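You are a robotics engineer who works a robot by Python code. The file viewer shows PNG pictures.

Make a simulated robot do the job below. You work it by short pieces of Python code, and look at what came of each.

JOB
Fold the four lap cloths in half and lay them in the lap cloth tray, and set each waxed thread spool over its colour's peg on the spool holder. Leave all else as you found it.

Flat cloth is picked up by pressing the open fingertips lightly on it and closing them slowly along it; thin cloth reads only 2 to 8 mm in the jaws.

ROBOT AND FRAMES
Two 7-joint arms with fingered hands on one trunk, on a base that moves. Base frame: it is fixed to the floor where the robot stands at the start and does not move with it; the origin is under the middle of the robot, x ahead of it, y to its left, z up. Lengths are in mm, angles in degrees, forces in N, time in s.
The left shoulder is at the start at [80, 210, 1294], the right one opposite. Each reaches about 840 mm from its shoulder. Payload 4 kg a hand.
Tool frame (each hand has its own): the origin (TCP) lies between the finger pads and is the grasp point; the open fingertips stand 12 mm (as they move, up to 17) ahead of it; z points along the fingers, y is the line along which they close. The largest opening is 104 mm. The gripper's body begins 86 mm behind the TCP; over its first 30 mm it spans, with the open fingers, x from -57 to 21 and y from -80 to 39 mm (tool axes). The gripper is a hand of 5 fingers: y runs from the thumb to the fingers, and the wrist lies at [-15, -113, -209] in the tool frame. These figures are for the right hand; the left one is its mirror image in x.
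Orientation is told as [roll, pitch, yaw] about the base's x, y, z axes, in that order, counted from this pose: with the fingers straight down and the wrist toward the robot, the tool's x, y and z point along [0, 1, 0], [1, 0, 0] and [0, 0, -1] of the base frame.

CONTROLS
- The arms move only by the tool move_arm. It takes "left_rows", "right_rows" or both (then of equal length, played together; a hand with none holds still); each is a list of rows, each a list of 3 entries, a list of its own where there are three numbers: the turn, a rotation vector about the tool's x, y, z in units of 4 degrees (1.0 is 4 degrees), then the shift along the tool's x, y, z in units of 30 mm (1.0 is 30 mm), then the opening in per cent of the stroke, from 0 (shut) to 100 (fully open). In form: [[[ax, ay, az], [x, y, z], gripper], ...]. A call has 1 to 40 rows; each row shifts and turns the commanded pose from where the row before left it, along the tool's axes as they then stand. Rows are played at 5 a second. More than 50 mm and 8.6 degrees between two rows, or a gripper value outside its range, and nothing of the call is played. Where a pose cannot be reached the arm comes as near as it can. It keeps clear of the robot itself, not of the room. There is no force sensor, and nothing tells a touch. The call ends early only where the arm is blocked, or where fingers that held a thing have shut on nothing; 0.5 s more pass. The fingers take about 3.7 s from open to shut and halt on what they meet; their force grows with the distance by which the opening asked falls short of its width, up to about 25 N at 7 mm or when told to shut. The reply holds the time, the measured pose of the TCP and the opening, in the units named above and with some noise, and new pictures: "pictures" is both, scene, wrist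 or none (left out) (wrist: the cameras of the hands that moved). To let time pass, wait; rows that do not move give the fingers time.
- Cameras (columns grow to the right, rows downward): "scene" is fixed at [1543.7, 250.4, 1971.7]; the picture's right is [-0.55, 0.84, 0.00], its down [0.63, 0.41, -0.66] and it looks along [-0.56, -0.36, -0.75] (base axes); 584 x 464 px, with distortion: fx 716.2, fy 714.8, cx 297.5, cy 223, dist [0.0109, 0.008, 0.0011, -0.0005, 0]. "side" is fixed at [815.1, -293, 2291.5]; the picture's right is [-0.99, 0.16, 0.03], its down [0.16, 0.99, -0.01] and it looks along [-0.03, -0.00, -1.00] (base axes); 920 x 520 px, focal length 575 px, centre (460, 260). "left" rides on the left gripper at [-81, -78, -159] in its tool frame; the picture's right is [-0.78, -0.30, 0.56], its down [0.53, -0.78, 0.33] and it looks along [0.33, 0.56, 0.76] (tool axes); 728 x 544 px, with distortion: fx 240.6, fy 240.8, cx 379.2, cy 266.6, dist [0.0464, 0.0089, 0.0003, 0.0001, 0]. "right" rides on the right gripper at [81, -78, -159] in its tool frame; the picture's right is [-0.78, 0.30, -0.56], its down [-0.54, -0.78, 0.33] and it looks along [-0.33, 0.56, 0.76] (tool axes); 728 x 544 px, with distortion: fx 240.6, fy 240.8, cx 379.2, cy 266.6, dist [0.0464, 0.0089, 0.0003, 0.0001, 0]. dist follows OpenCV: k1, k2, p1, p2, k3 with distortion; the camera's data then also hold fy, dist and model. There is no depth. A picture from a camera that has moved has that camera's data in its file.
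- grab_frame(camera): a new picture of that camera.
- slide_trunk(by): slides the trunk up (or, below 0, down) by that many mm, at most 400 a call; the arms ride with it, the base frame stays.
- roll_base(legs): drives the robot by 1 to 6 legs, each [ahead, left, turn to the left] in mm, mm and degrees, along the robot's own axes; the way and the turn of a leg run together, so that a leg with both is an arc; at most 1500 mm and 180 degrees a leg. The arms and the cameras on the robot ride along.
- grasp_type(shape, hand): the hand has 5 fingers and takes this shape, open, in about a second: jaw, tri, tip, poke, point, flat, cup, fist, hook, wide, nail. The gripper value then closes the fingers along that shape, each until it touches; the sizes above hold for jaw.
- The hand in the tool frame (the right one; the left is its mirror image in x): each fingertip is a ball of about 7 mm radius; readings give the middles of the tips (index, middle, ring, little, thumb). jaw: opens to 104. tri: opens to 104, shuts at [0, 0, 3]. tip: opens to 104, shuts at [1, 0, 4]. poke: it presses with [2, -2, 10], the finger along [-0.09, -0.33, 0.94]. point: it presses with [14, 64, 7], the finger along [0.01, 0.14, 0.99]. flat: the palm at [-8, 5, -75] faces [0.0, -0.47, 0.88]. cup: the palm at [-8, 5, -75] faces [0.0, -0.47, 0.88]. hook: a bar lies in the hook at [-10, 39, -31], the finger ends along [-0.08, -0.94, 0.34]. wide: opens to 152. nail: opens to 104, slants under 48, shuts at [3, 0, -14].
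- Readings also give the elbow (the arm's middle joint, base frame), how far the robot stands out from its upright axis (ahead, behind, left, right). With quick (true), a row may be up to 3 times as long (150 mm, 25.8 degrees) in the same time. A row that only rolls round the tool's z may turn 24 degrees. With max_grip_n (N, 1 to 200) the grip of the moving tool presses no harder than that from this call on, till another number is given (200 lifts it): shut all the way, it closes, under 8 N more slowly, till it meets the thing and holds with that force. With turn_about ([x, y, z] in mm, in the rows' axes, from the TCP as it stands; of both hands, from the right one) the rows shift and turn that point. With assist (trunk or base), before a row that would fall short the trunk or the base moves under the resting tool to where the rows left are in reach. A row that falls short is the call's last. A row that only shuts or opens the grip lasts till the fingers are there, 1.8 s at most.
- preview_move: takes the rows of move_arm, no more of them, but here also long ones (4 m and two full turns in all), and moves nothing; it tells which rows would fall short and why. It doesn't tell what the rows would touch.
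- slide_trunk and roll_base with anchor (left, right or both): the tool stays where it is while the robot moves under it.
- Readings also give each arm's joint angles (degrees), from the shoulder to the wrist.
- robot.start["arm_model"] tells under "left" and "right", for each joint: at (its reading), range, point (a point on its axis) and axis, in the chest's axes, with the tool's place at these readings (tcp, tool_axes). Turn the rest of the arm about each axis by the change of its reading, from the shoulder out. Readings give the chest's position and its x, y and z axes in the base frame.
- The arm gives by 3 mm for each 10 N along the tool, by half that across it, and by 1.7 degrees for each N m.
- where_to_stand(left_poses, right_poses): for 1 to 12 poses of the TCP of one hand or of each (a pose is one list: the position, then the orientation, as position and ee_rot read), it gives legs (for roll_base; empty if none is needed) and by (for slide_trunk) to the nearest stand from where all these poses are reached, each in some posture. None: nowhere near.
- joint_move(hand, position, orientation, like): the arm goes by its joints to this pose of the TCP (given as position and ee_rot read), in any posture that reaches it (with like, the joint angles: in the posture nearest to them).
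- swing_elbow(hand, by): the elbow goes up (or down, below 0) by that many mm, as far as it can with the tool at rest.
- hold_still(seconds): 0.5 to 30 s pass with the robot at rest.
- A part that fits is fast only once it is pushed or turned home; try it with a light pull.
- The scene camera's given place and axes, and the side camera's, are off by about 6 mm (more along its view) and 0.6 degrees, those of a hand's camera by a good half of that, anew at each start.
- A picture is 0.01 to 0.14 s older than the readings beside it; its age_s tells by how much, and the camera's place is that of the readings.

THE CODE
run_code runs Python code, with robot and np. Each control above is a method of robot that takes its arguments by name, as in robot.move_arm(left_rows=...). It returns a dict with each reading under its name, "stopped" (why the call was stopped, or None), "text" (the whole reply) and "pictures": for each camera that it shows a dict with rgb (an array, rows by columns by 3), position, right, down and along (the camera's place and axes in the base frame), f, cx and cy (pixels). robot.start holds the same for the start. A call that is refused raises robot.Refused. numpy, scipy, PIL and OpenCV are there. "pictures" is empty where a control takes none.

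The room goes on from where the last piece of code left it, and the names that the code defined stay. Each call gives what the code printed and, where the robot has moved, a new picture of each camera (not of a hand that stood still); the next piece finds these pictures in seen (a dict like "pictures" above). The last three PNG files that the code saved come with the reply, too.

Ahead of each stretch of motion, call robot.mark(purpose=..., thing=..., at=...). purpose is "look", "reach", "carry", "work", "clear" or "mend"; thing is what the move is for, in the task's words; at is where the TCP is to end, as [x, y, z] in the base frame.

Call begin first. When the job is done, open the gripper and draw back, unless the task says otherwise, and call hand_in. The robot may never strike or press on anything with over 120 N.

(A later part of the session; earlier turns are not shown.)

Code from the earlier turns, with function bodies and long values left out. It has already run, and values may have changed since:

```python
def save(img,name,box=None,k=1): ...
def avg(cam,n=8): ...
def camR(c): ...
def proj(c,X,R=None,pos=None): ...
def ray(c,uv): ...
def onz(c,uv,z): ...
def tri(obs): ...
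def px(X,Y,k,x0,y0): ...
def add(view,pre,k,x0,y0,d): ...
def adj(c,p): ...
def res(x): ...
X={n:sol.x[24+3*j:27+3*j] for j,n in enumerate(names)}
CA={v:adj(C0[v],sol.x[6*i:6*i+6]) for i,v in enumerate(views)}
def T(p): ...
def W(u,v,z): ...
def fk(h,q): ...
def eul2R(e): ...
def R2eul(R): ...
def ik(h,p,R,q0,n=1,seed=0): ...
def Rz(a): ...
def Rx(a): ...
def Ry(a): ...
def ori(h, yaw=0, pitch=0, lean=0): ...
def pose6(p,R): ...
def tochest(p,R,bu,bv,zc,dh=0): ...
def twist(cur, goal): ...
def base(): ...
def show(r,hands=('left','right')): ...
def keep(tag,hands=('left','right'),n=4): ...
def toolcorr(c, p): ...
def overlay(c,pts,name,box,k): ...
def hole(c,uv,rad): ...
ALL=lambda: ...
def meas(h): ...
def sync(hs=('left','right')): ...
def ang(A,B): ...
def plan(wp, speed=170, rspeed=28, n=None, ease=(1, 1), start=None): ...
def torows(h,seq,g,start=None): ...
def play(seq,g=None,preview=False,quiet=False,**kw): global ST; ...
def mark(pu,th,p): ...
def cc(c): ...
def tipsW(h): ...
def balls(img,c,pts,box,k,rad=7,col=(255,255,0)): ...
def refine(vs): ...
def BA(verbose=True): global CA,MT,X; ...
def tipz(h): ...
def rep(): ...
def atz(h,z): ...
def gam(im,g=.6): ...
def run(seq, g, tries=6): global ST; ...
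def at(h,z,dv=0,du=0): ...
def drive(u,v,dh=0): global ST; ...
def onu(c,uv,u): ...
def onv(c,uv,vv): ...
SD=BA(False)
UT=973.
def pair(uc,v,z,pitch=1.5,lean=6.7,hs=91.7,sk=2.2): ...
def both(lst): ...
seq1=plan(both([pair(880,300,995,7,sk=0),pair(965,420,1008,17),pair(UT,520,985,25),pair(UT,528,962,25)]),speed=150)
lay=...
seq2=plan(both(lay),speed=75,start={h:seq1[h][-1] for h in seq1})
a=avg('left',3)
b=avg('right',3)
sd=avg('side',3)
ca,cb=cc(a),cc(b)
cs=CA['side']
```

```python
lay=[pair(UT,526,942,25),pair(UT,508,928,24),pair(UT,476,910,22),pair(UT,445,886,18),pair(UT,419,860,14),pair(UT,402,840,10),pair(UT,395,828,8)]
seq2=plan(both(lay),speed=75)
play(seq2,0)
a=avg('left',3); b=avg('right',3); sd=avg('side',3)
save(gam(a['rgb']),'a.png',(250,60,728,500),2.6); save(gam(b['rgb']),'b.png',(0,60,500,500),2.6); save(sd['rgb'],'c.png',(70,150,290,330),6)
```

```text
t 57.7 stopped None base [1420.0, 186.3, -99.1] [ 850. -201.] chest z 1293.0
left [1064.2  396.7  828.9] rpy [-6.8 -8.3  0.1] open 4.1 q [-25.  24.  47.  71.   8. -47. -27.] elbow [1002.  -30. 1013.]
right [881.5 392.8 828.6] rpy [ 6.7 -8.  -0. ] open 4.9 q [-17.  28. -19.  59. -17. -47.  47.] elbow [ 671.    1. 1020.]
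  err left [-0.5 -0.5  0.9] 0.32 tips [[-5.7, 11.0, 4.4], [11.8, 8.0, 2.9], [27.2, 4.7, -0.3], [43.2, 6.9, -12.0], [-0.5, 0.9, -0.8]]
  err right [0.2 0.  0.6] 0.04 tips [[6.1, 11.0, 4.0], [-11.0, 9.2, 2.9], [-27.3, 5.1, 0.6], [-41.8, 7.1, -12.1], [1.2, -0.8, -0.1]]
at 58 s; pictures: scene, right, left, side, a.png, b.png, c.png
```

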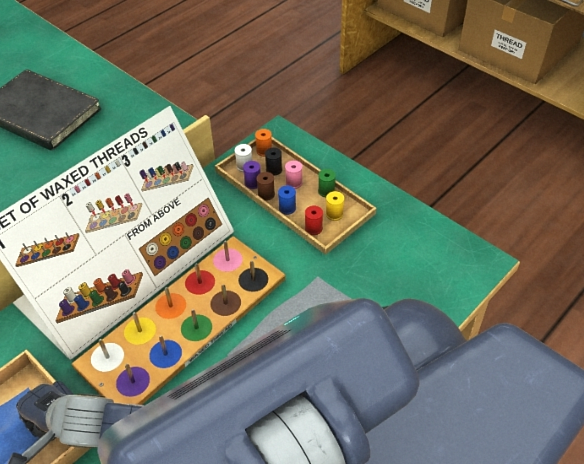

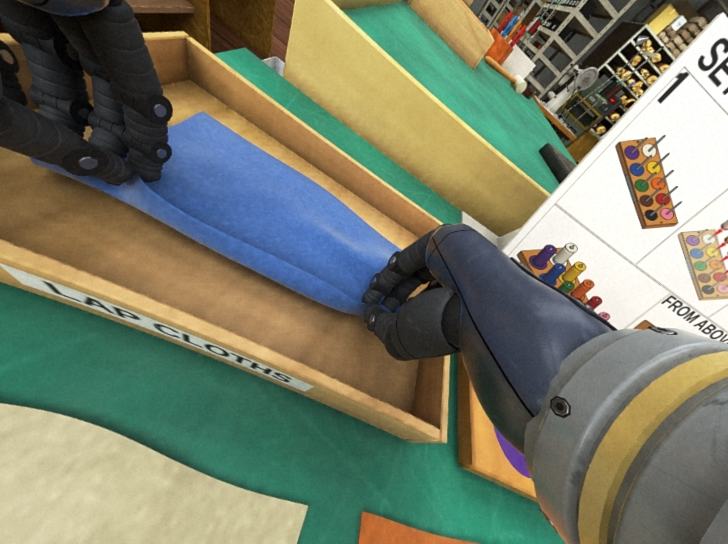

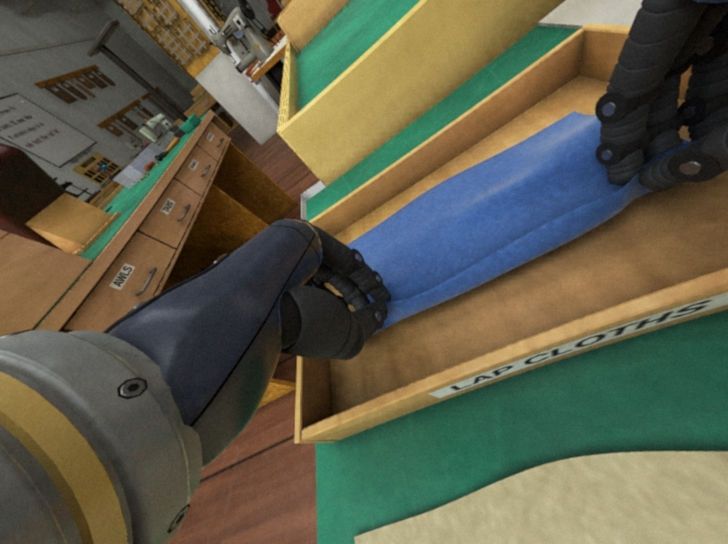

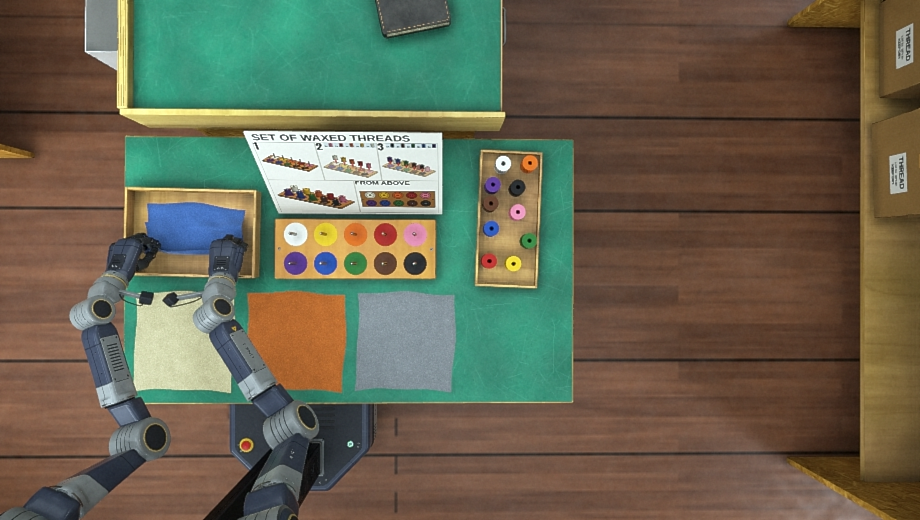

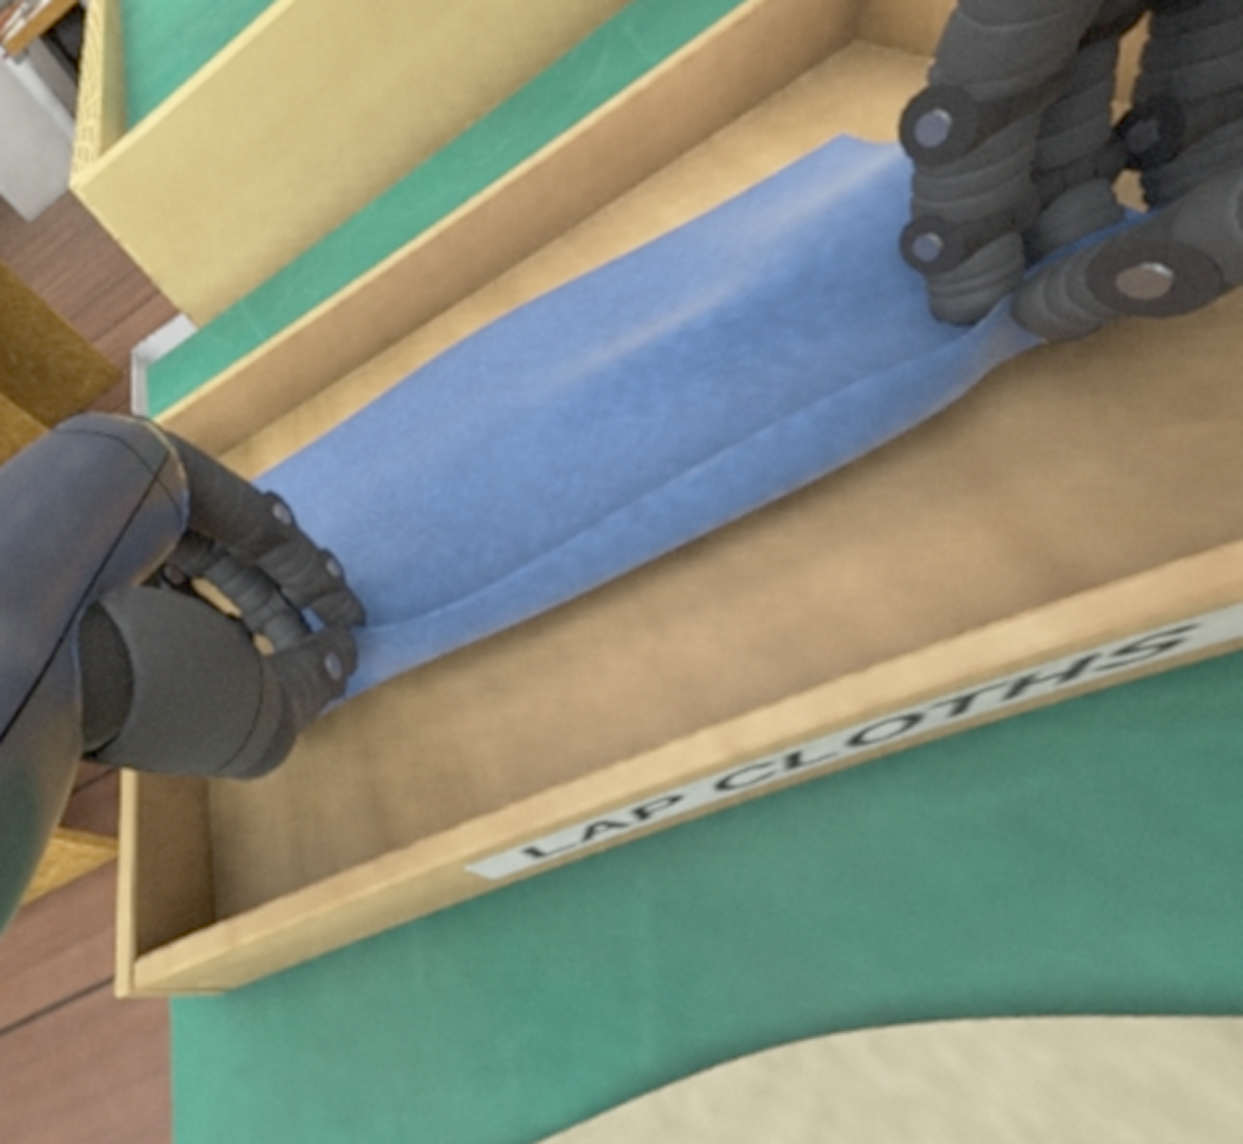

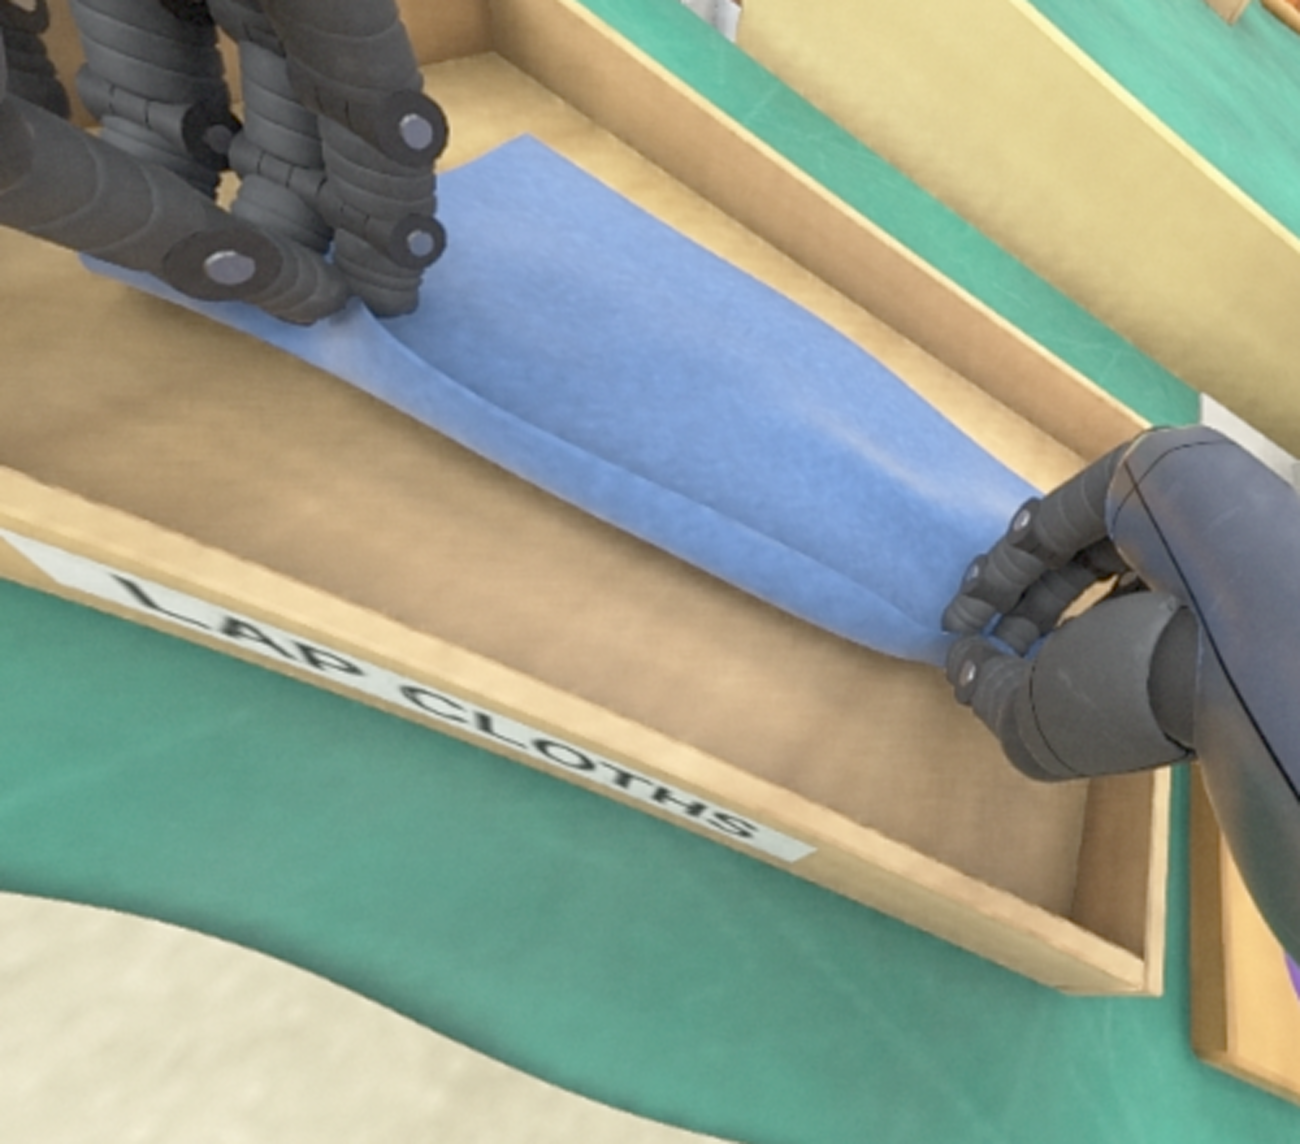

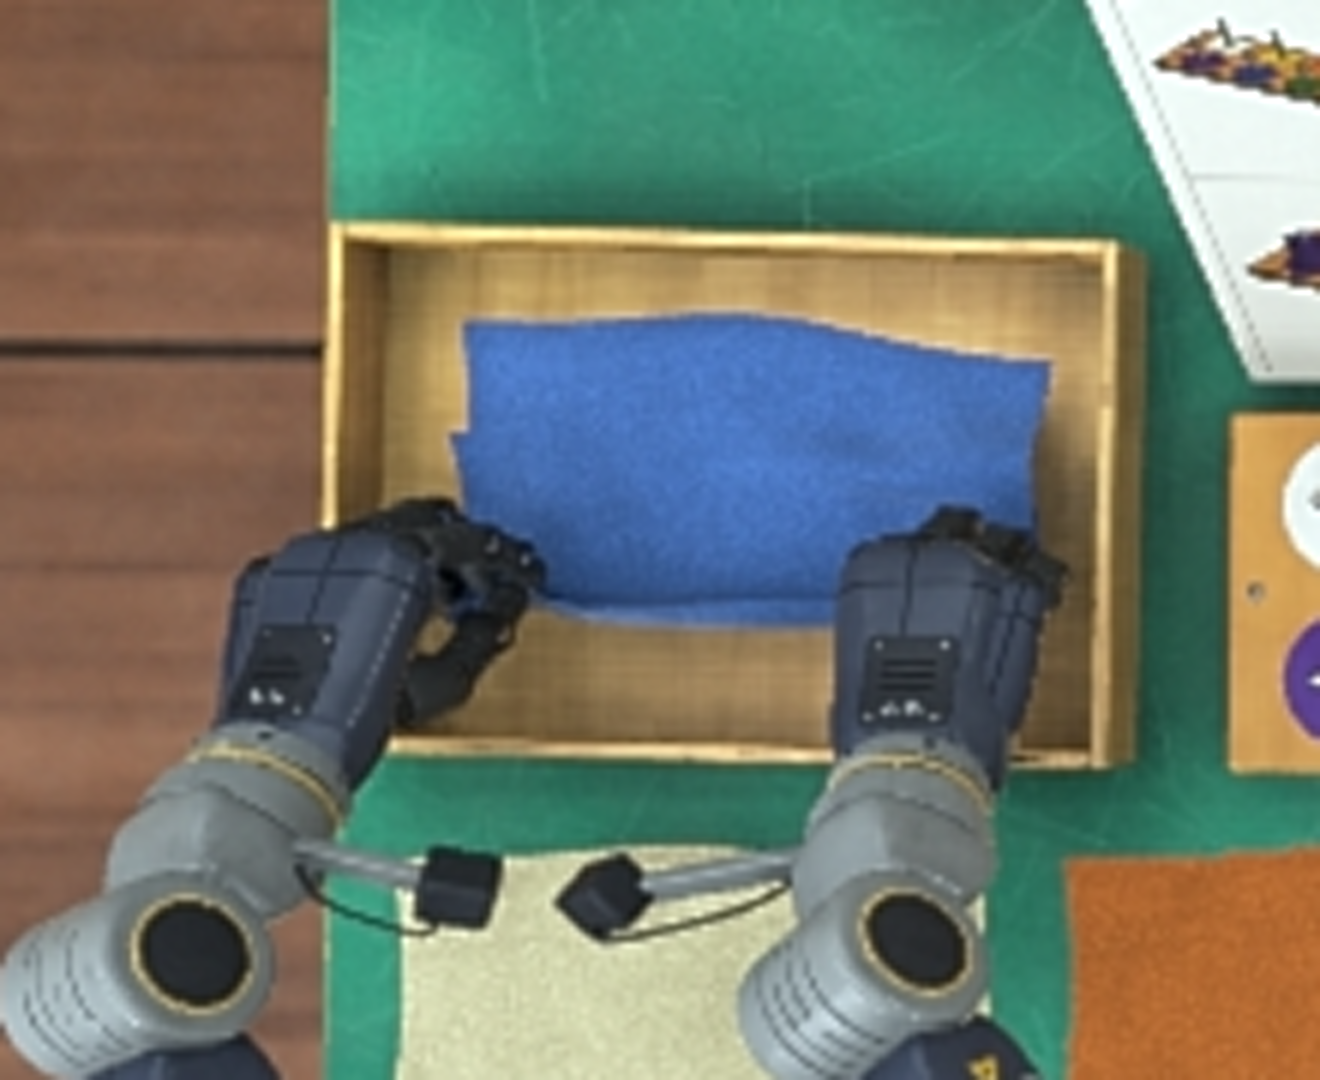

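```python
def pics(box_l=(250,60,728,544),box_r=(0,60,500,544),k=2.4,sbox=(70,150,290,330)):
    global a,b,sd,ca,cb
    a=avg('left',3); b=avg('right',3); sd=avg('side',3); ca,cb=cc(a),cc(b)
    save(gam(a['rgb'],.75),'a.png',box_l,k); save(gam(b['rgb'],.75),'b.png',box_r,k); save(sd['rgb'],'c.png',sbox,6)
mark('mend','blue lap cloth',W(UT+92,487,827))
seq=plan(both([pair(UT,400,870,8),pair(UT,392,930,8),pair(UT,384,968,8)]),speed=110)
play(seq,0); pics()
```

```text
t 59.8 stopped None base [1420.0, 186.3, -99.1] [ 850. -201.] chest z 1293.8
left [1065.   385.2  969.3] rpy [-6.7 -8.3  0.2] open 4.0 q [-26.  30.  45.  92.   0. -72. -21.] elbow [ 987.   -4. 1027.]
right [881.9 381.5 968.2] rpy [ 6.7 -8.  -0. ] open 4.8 q [-16.  33. -20.  80. -11. -71.  39.] elbow [ 674.   22. 1031.]
  err left [ 0.3 -1.   1.3] 0.34 tips [[-5.7, 11.0, 4.4], [11.8, 8.0, 2.9], [27.2, 4.7, -0.3], [43.2, 6.9, -12.0], [-0.5, 0.9, -0.8]]
  err right [ 0.6 -0.3  0.2] 0.04 tips [[6.1, 11.0, 4.0], [-11.0, 9.2, 2.9], [-27.2, 4.3, 0.5], [-41.8, 7.1, -12.1], [1.2, -0.8, -0.1]]
at 60 s; pictures: scene, right, left, side, a.png, b.png, c.png
```

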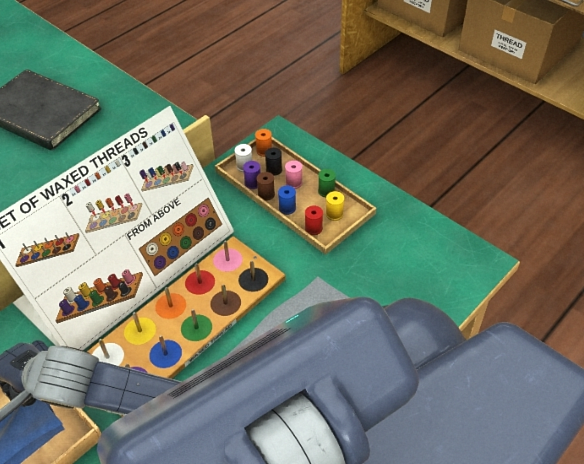

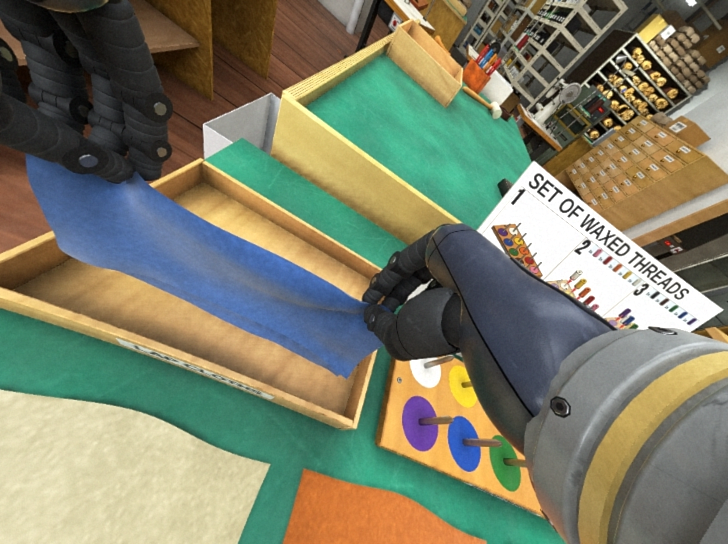

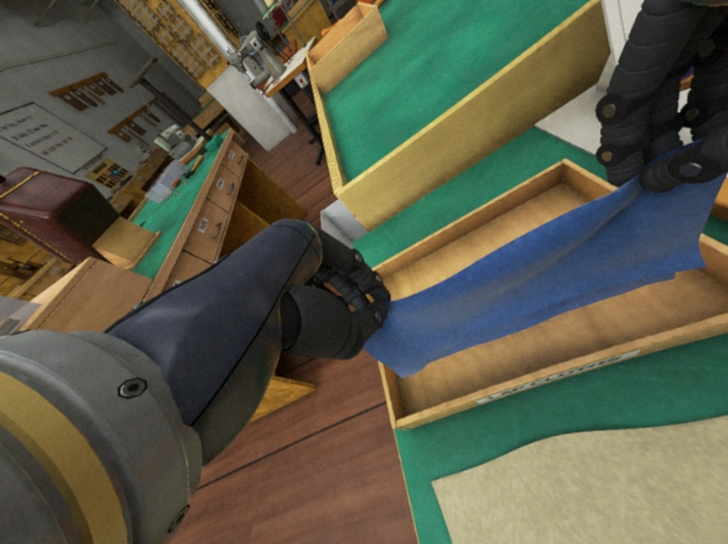

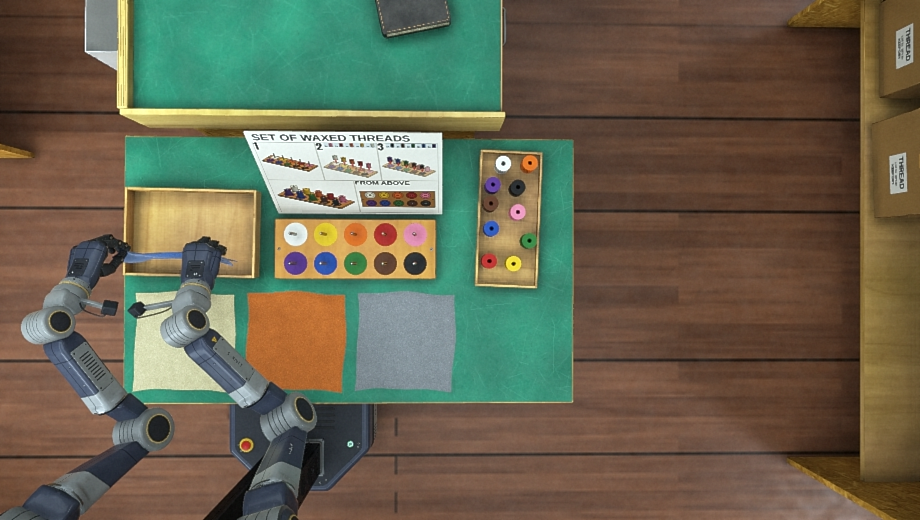

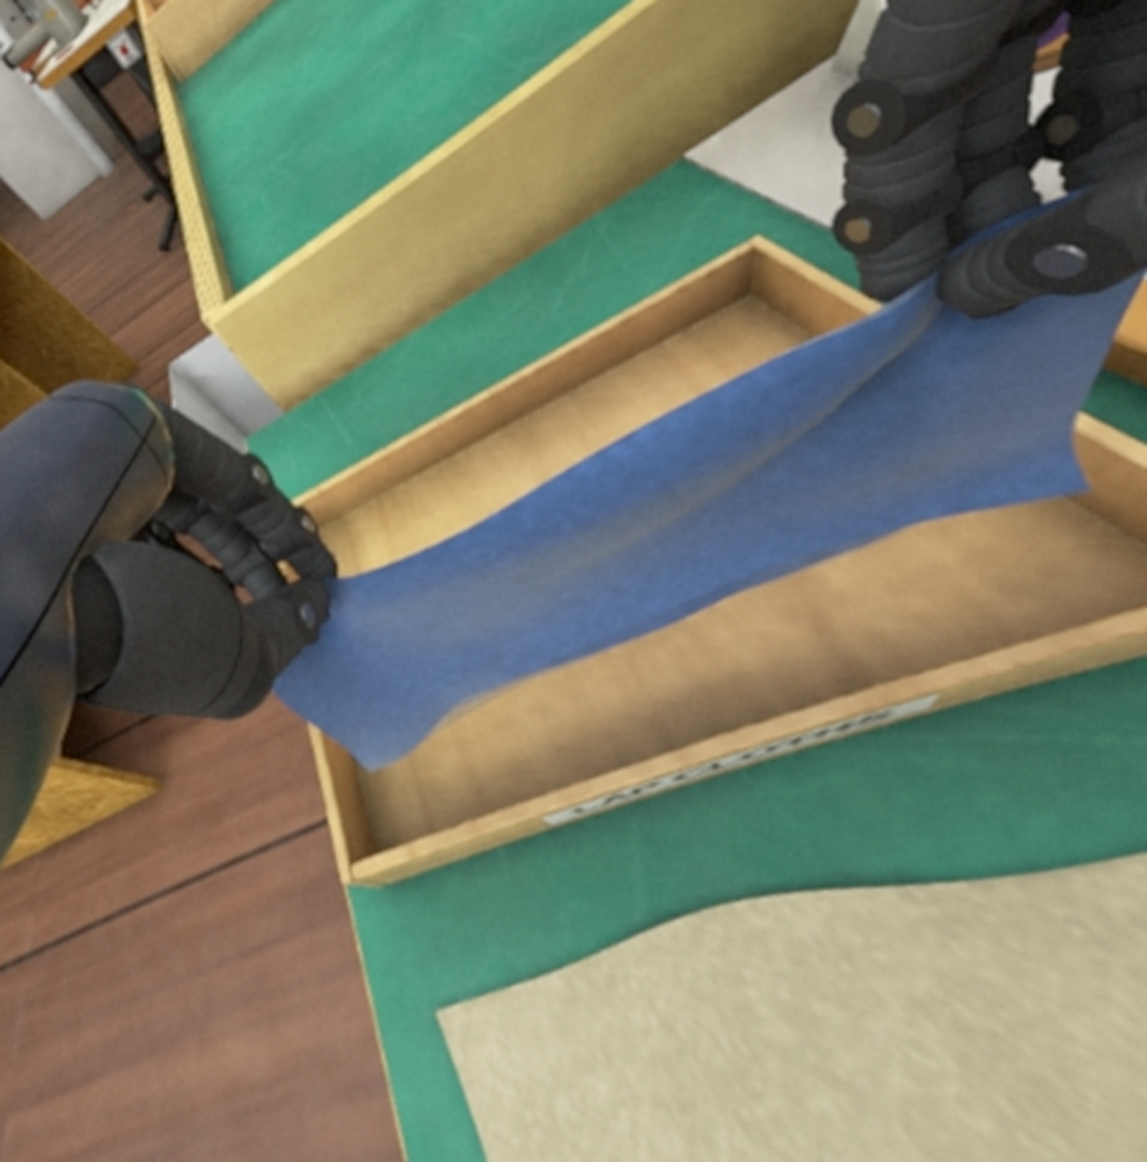

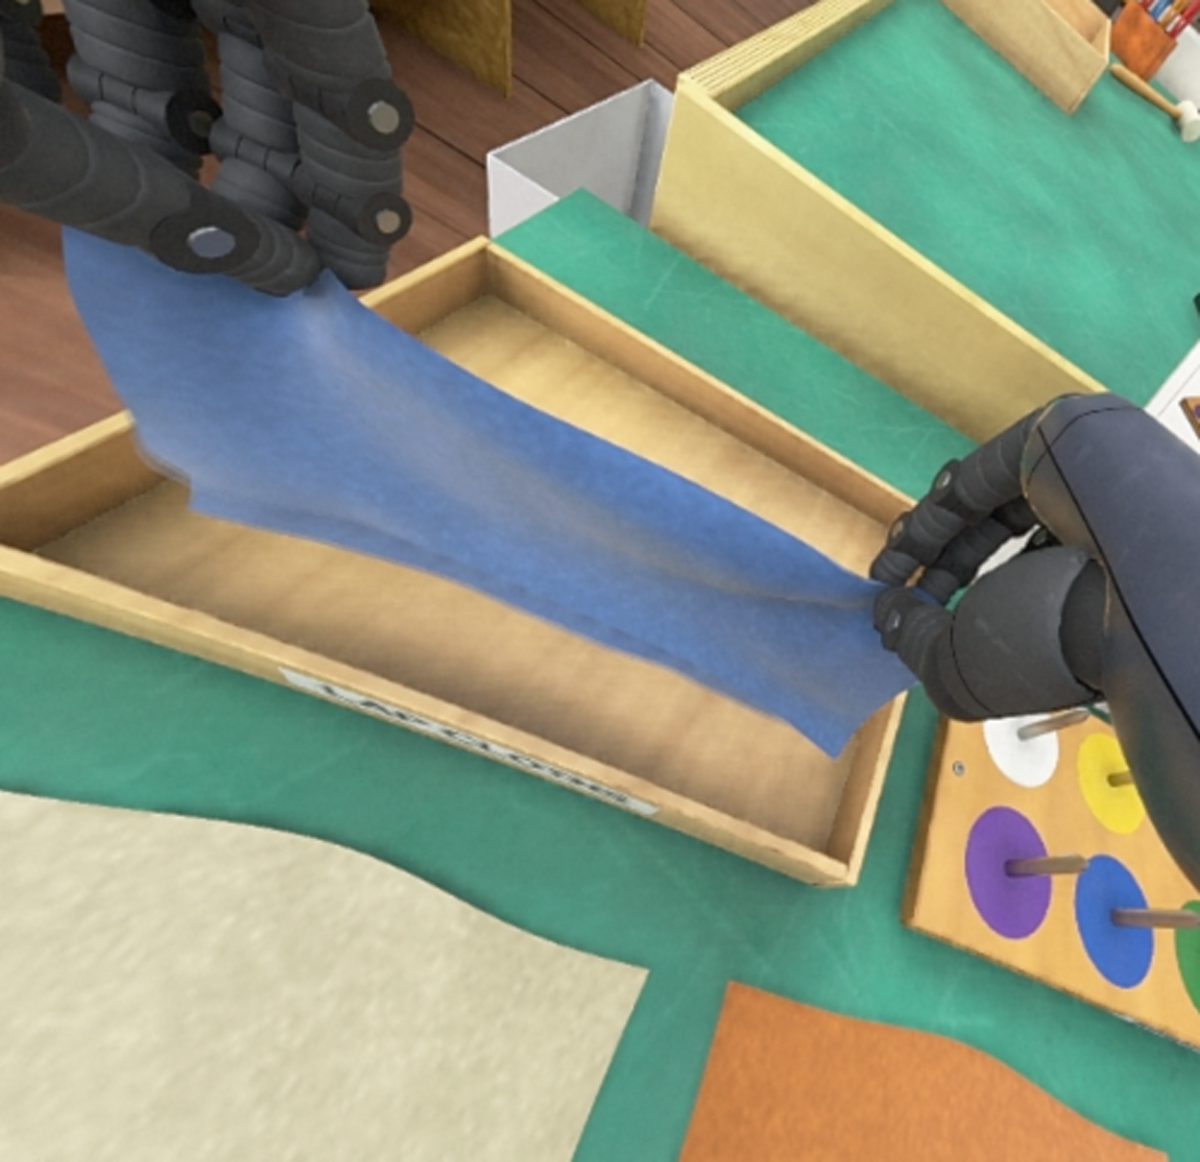

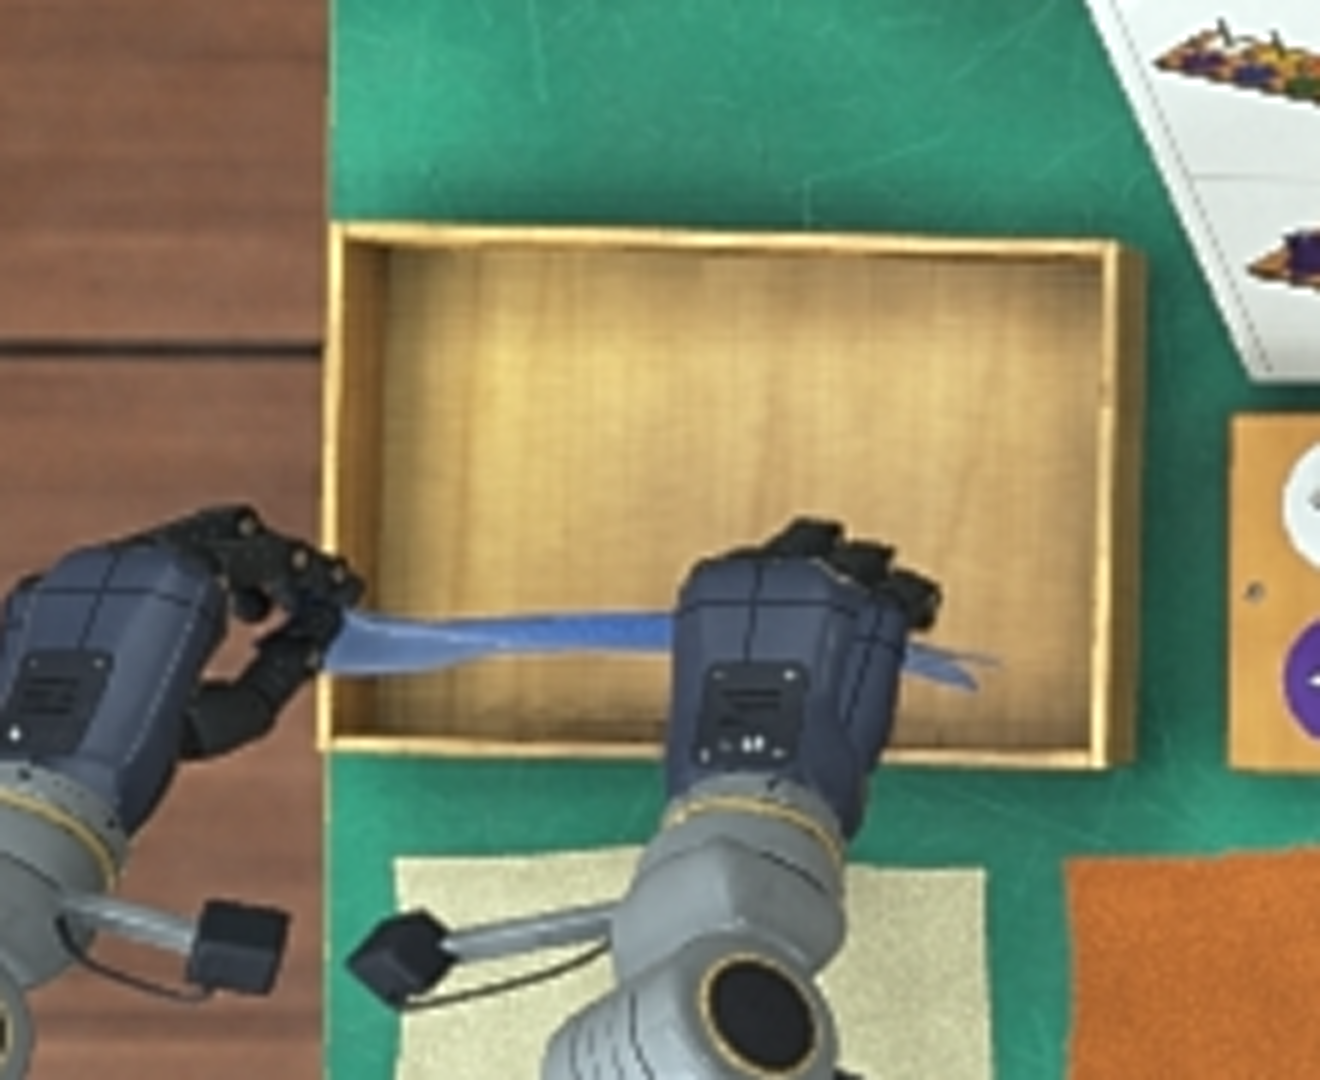

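```python
seq=plan(both([pair(UT,390,950,8),pair(UT,402,938,8),pair(UT,407,928,8),pair(UT,405,916,8)]),speed=50)
play(seq,0); pics()
```

```text
t 63.1 stopped None base [1420.0, 186.3, -99.1] [ 850. -201.] chest z 1293.8
left [1064.1  406.9  917.4] rpy [-6.8 -8.3  0.1] open 4.0 q [-25.  29.  45.  81.   2. -62. -23.] elbow [ 992.   -5. 1025.]
right [881.4 402.5 916.4] rpy [ 6.7 -8.  -0. ] open 4.8 q [-16.  32. -20.  70. -11. -60.  40.] elbow [ 673.   21. 1030.]
  err left [-0.6 -0.3  1.4] 0.32 tips [[-5.7, 11.0, 4.4], [11.8, 8.0, 2.9], [27.2, 4.7, -0.3], [43.2, 6.9, -12.0], [-0.5, 0.9, -0.8]]
  err right [ 0.1 -0.3  0.4] 0.04 tips [[6.1, 11.0, 4.0], [-11.0, 9.2, 2.9], [-27.2, 4.3, 0.5], [-41.8, 7.1, -12.1], [1.2, -0.8, -0.1]]
at 63 s; pictures: scene, right, left, side, a.png, b.png, c.png
```

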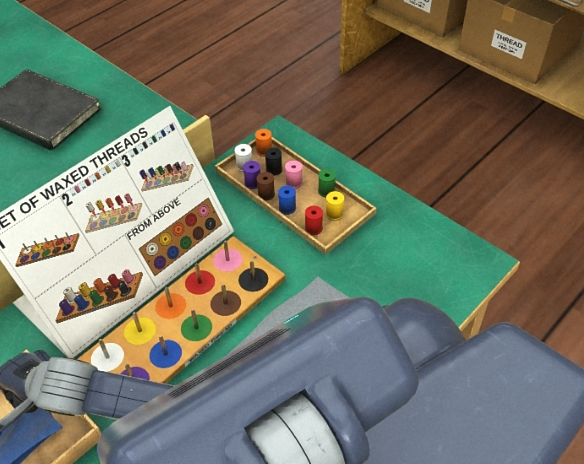

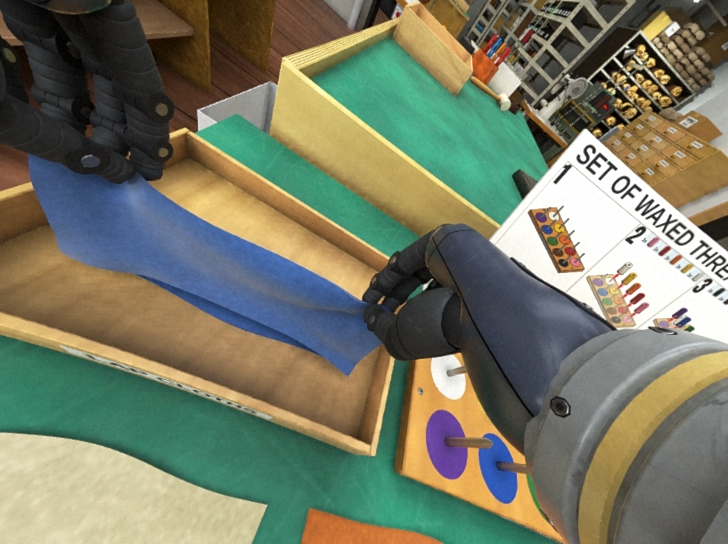

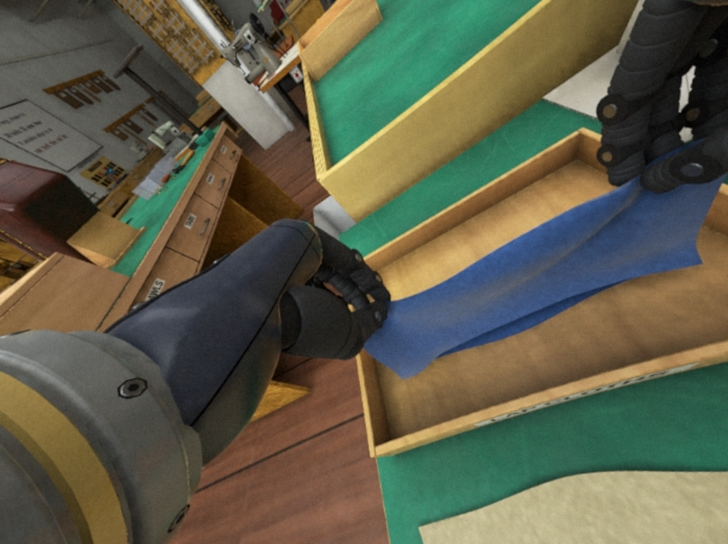

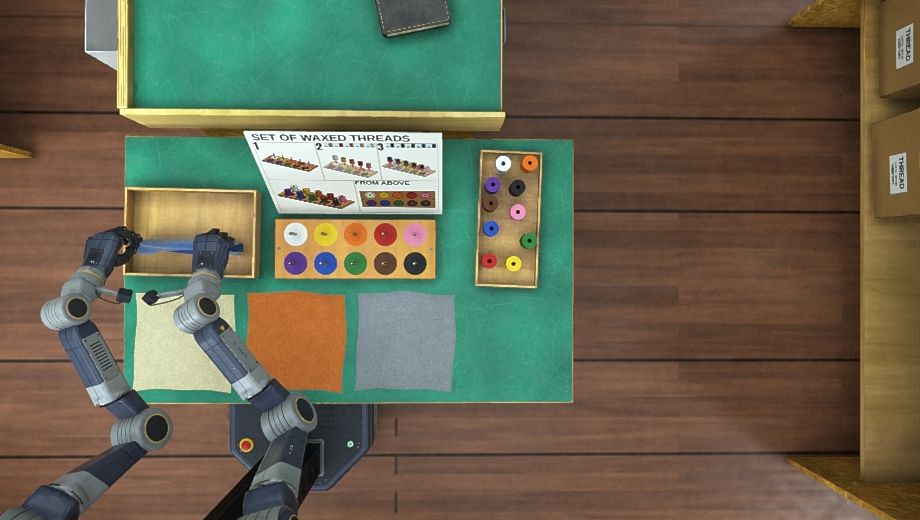

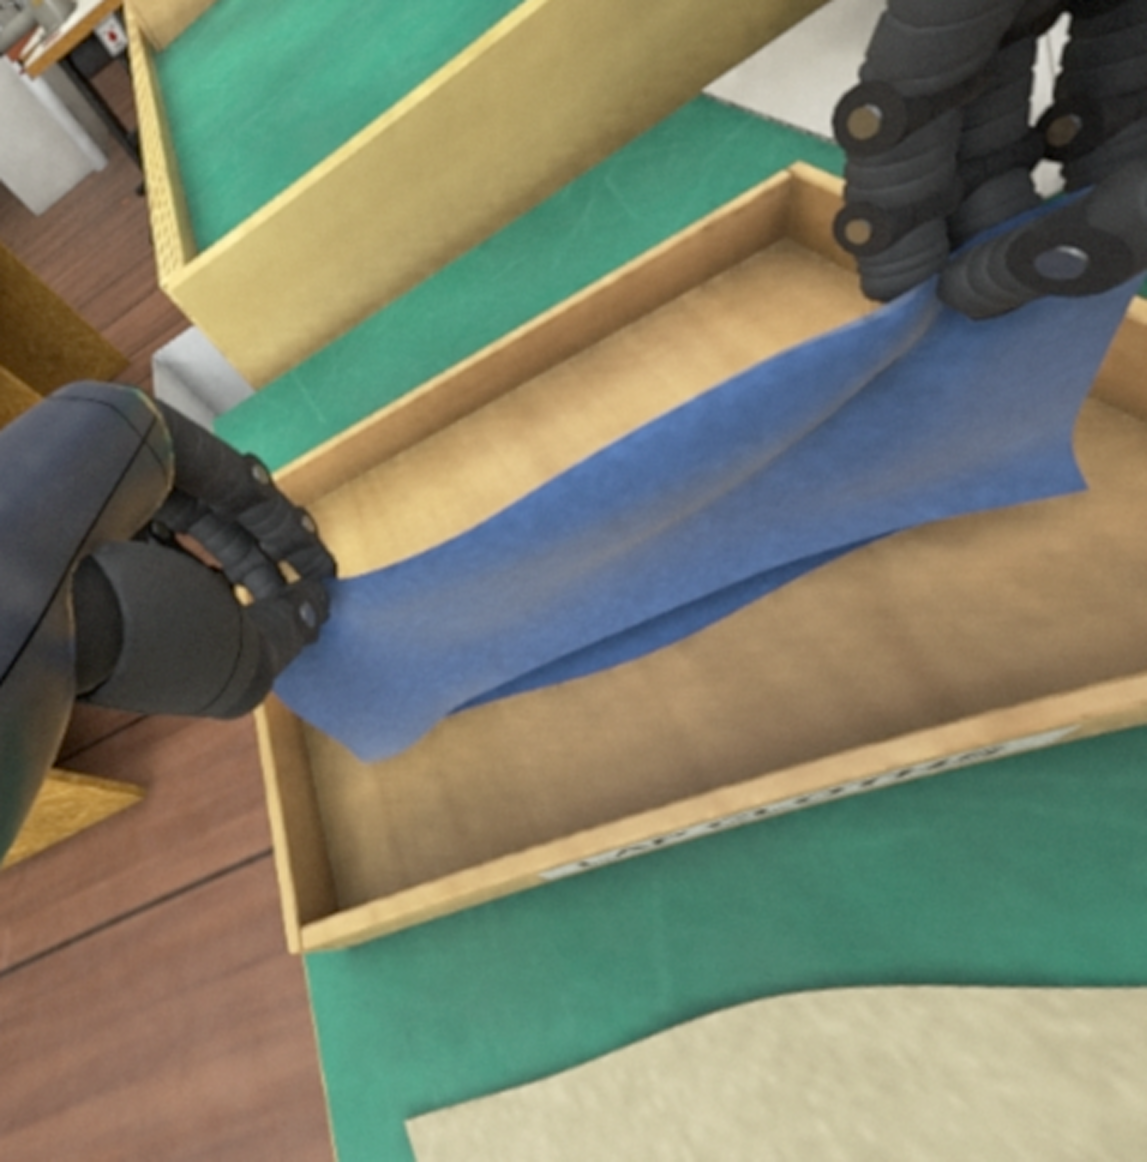

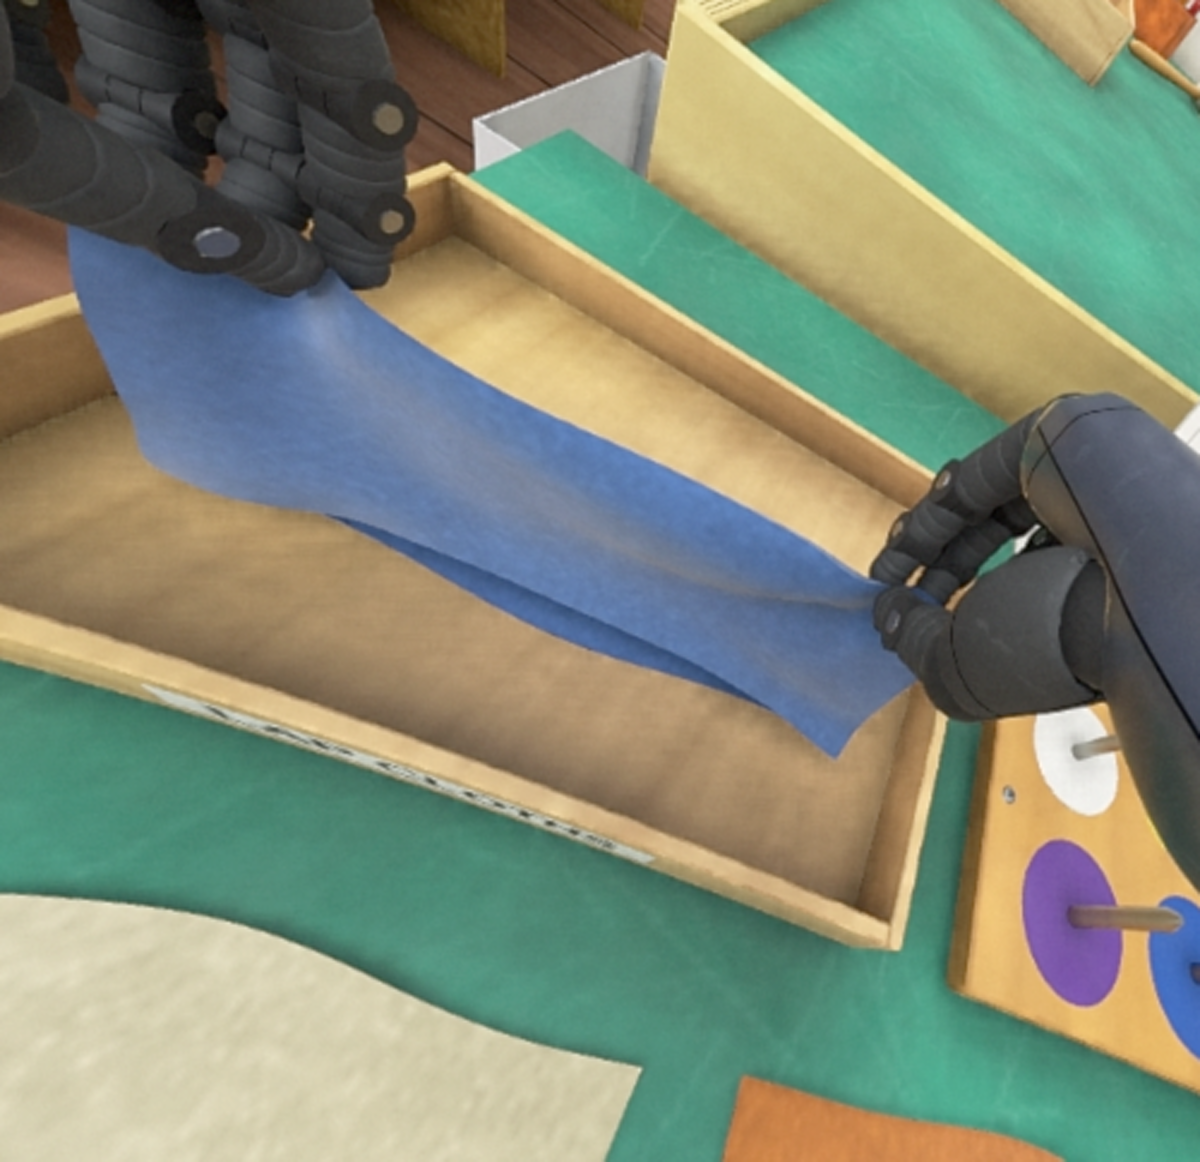

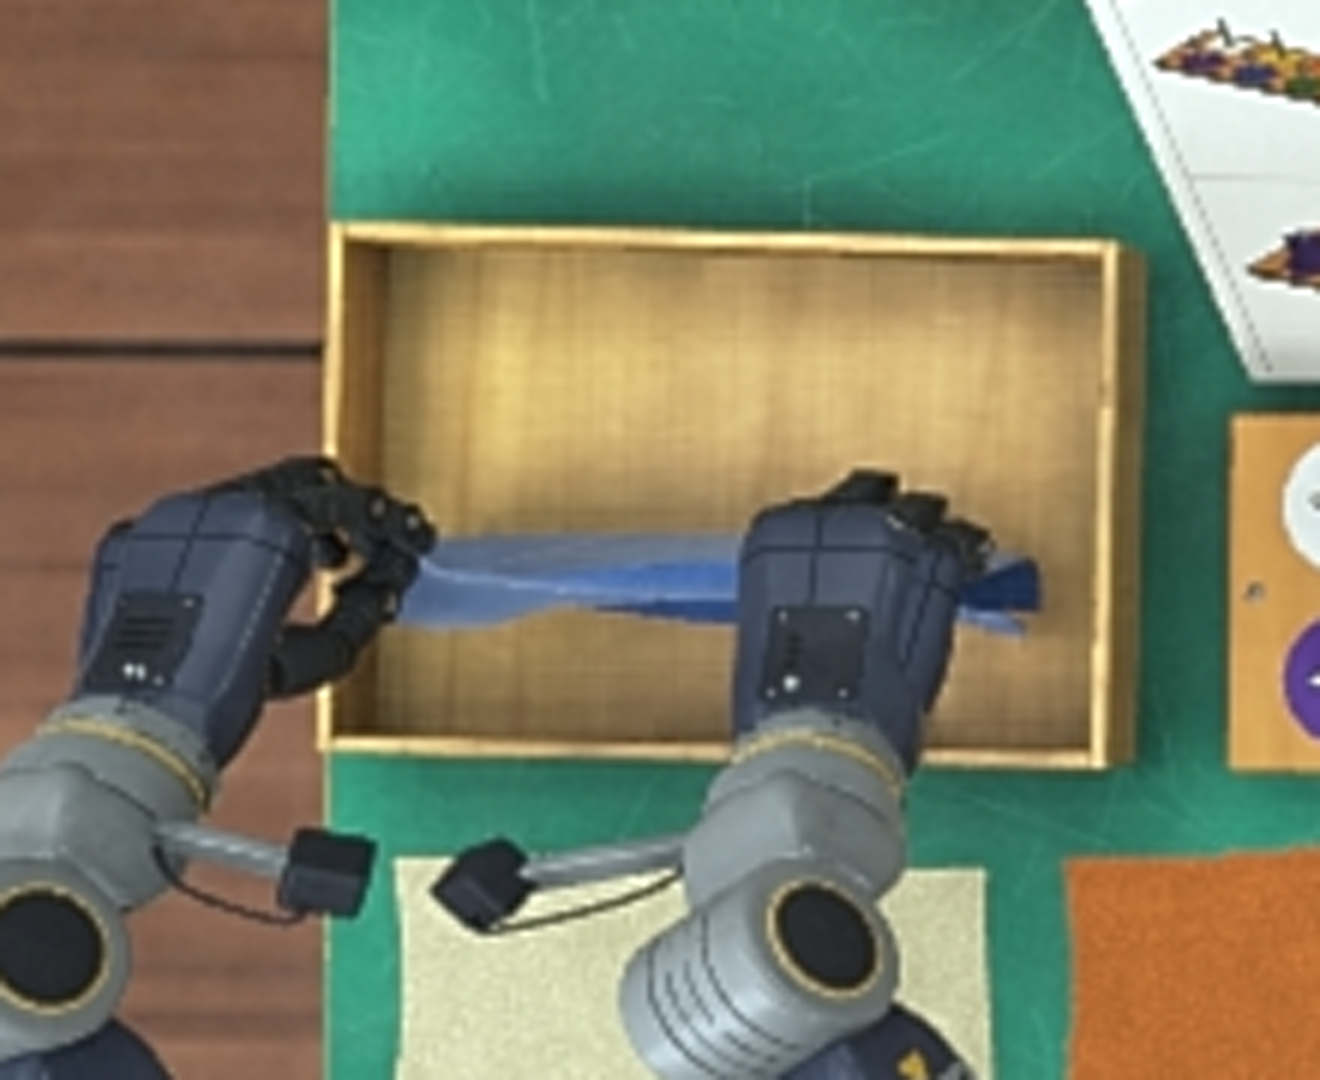

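```python
cs=CA['side']
print('short R',T(tri([(ca,px(1086,489,2.4,250,60)),(cb,px(835,759,2.4,0,60)),(cs,px(1025,633,6,70,150))])))
print('long R',T(onz(cs,px(1041,612,6,70,150),808)),'long mid',T(onz(cb,px(560,640,2.4,0,60),808)))
seq=plan(both([pair(UT,410,906,8),pair(UT,422,893,8),pair(UT,452,864,8),pair(UT,482,838,7),pair(UT,495,828,6)]),speed=60)
play(seq,0); pics()
```

```text
short R [852.82 380.9  821.4 ]
long R [[851.22 391.79 808.  ]] long mid [[974.37 383.37 808.  ]]
t 66.9 stopped None base [1420.0, 186.3, -99.1] [ 850. -201.] chest z 1293.8
left [1064.1  497.   829.5] rpy [-6.7 -6.4 -0.2] open 4.0 q [-10.  45.  41.  39.  -2. -39. -29.] elbow [1014.   75. 1071.]
right [881.9 492.6 828.2] rpy [ 6.6 -5.9  0.2] open 4.8 q [-19.  52. -18.  21.  -9. -33.  43.] elbow [ 709.   95. 1095.]
  err left [-0.6 -0.2  1.5] 0.47 tips [[-5.7, 11.0, 4.4], [11.8, 8.0, 2.9], [27.2, 4.7, -0.3], [43.2, 6.9, -12.0], [-0.5, 0.9, -0.8]]
  err right [ 0.6 -0.2  0.2] 0.21 tips [[6.1, 11.0, 4.0], [-11.0, 9.2, 2.9], [-27.2, 4.3, 0.5], [-41.8, 7.1, -12.1], [1.2, -0.8, -0.1]]
at 67 s; pictures: scene, right, left, side, a.png, b.png, c.png
```

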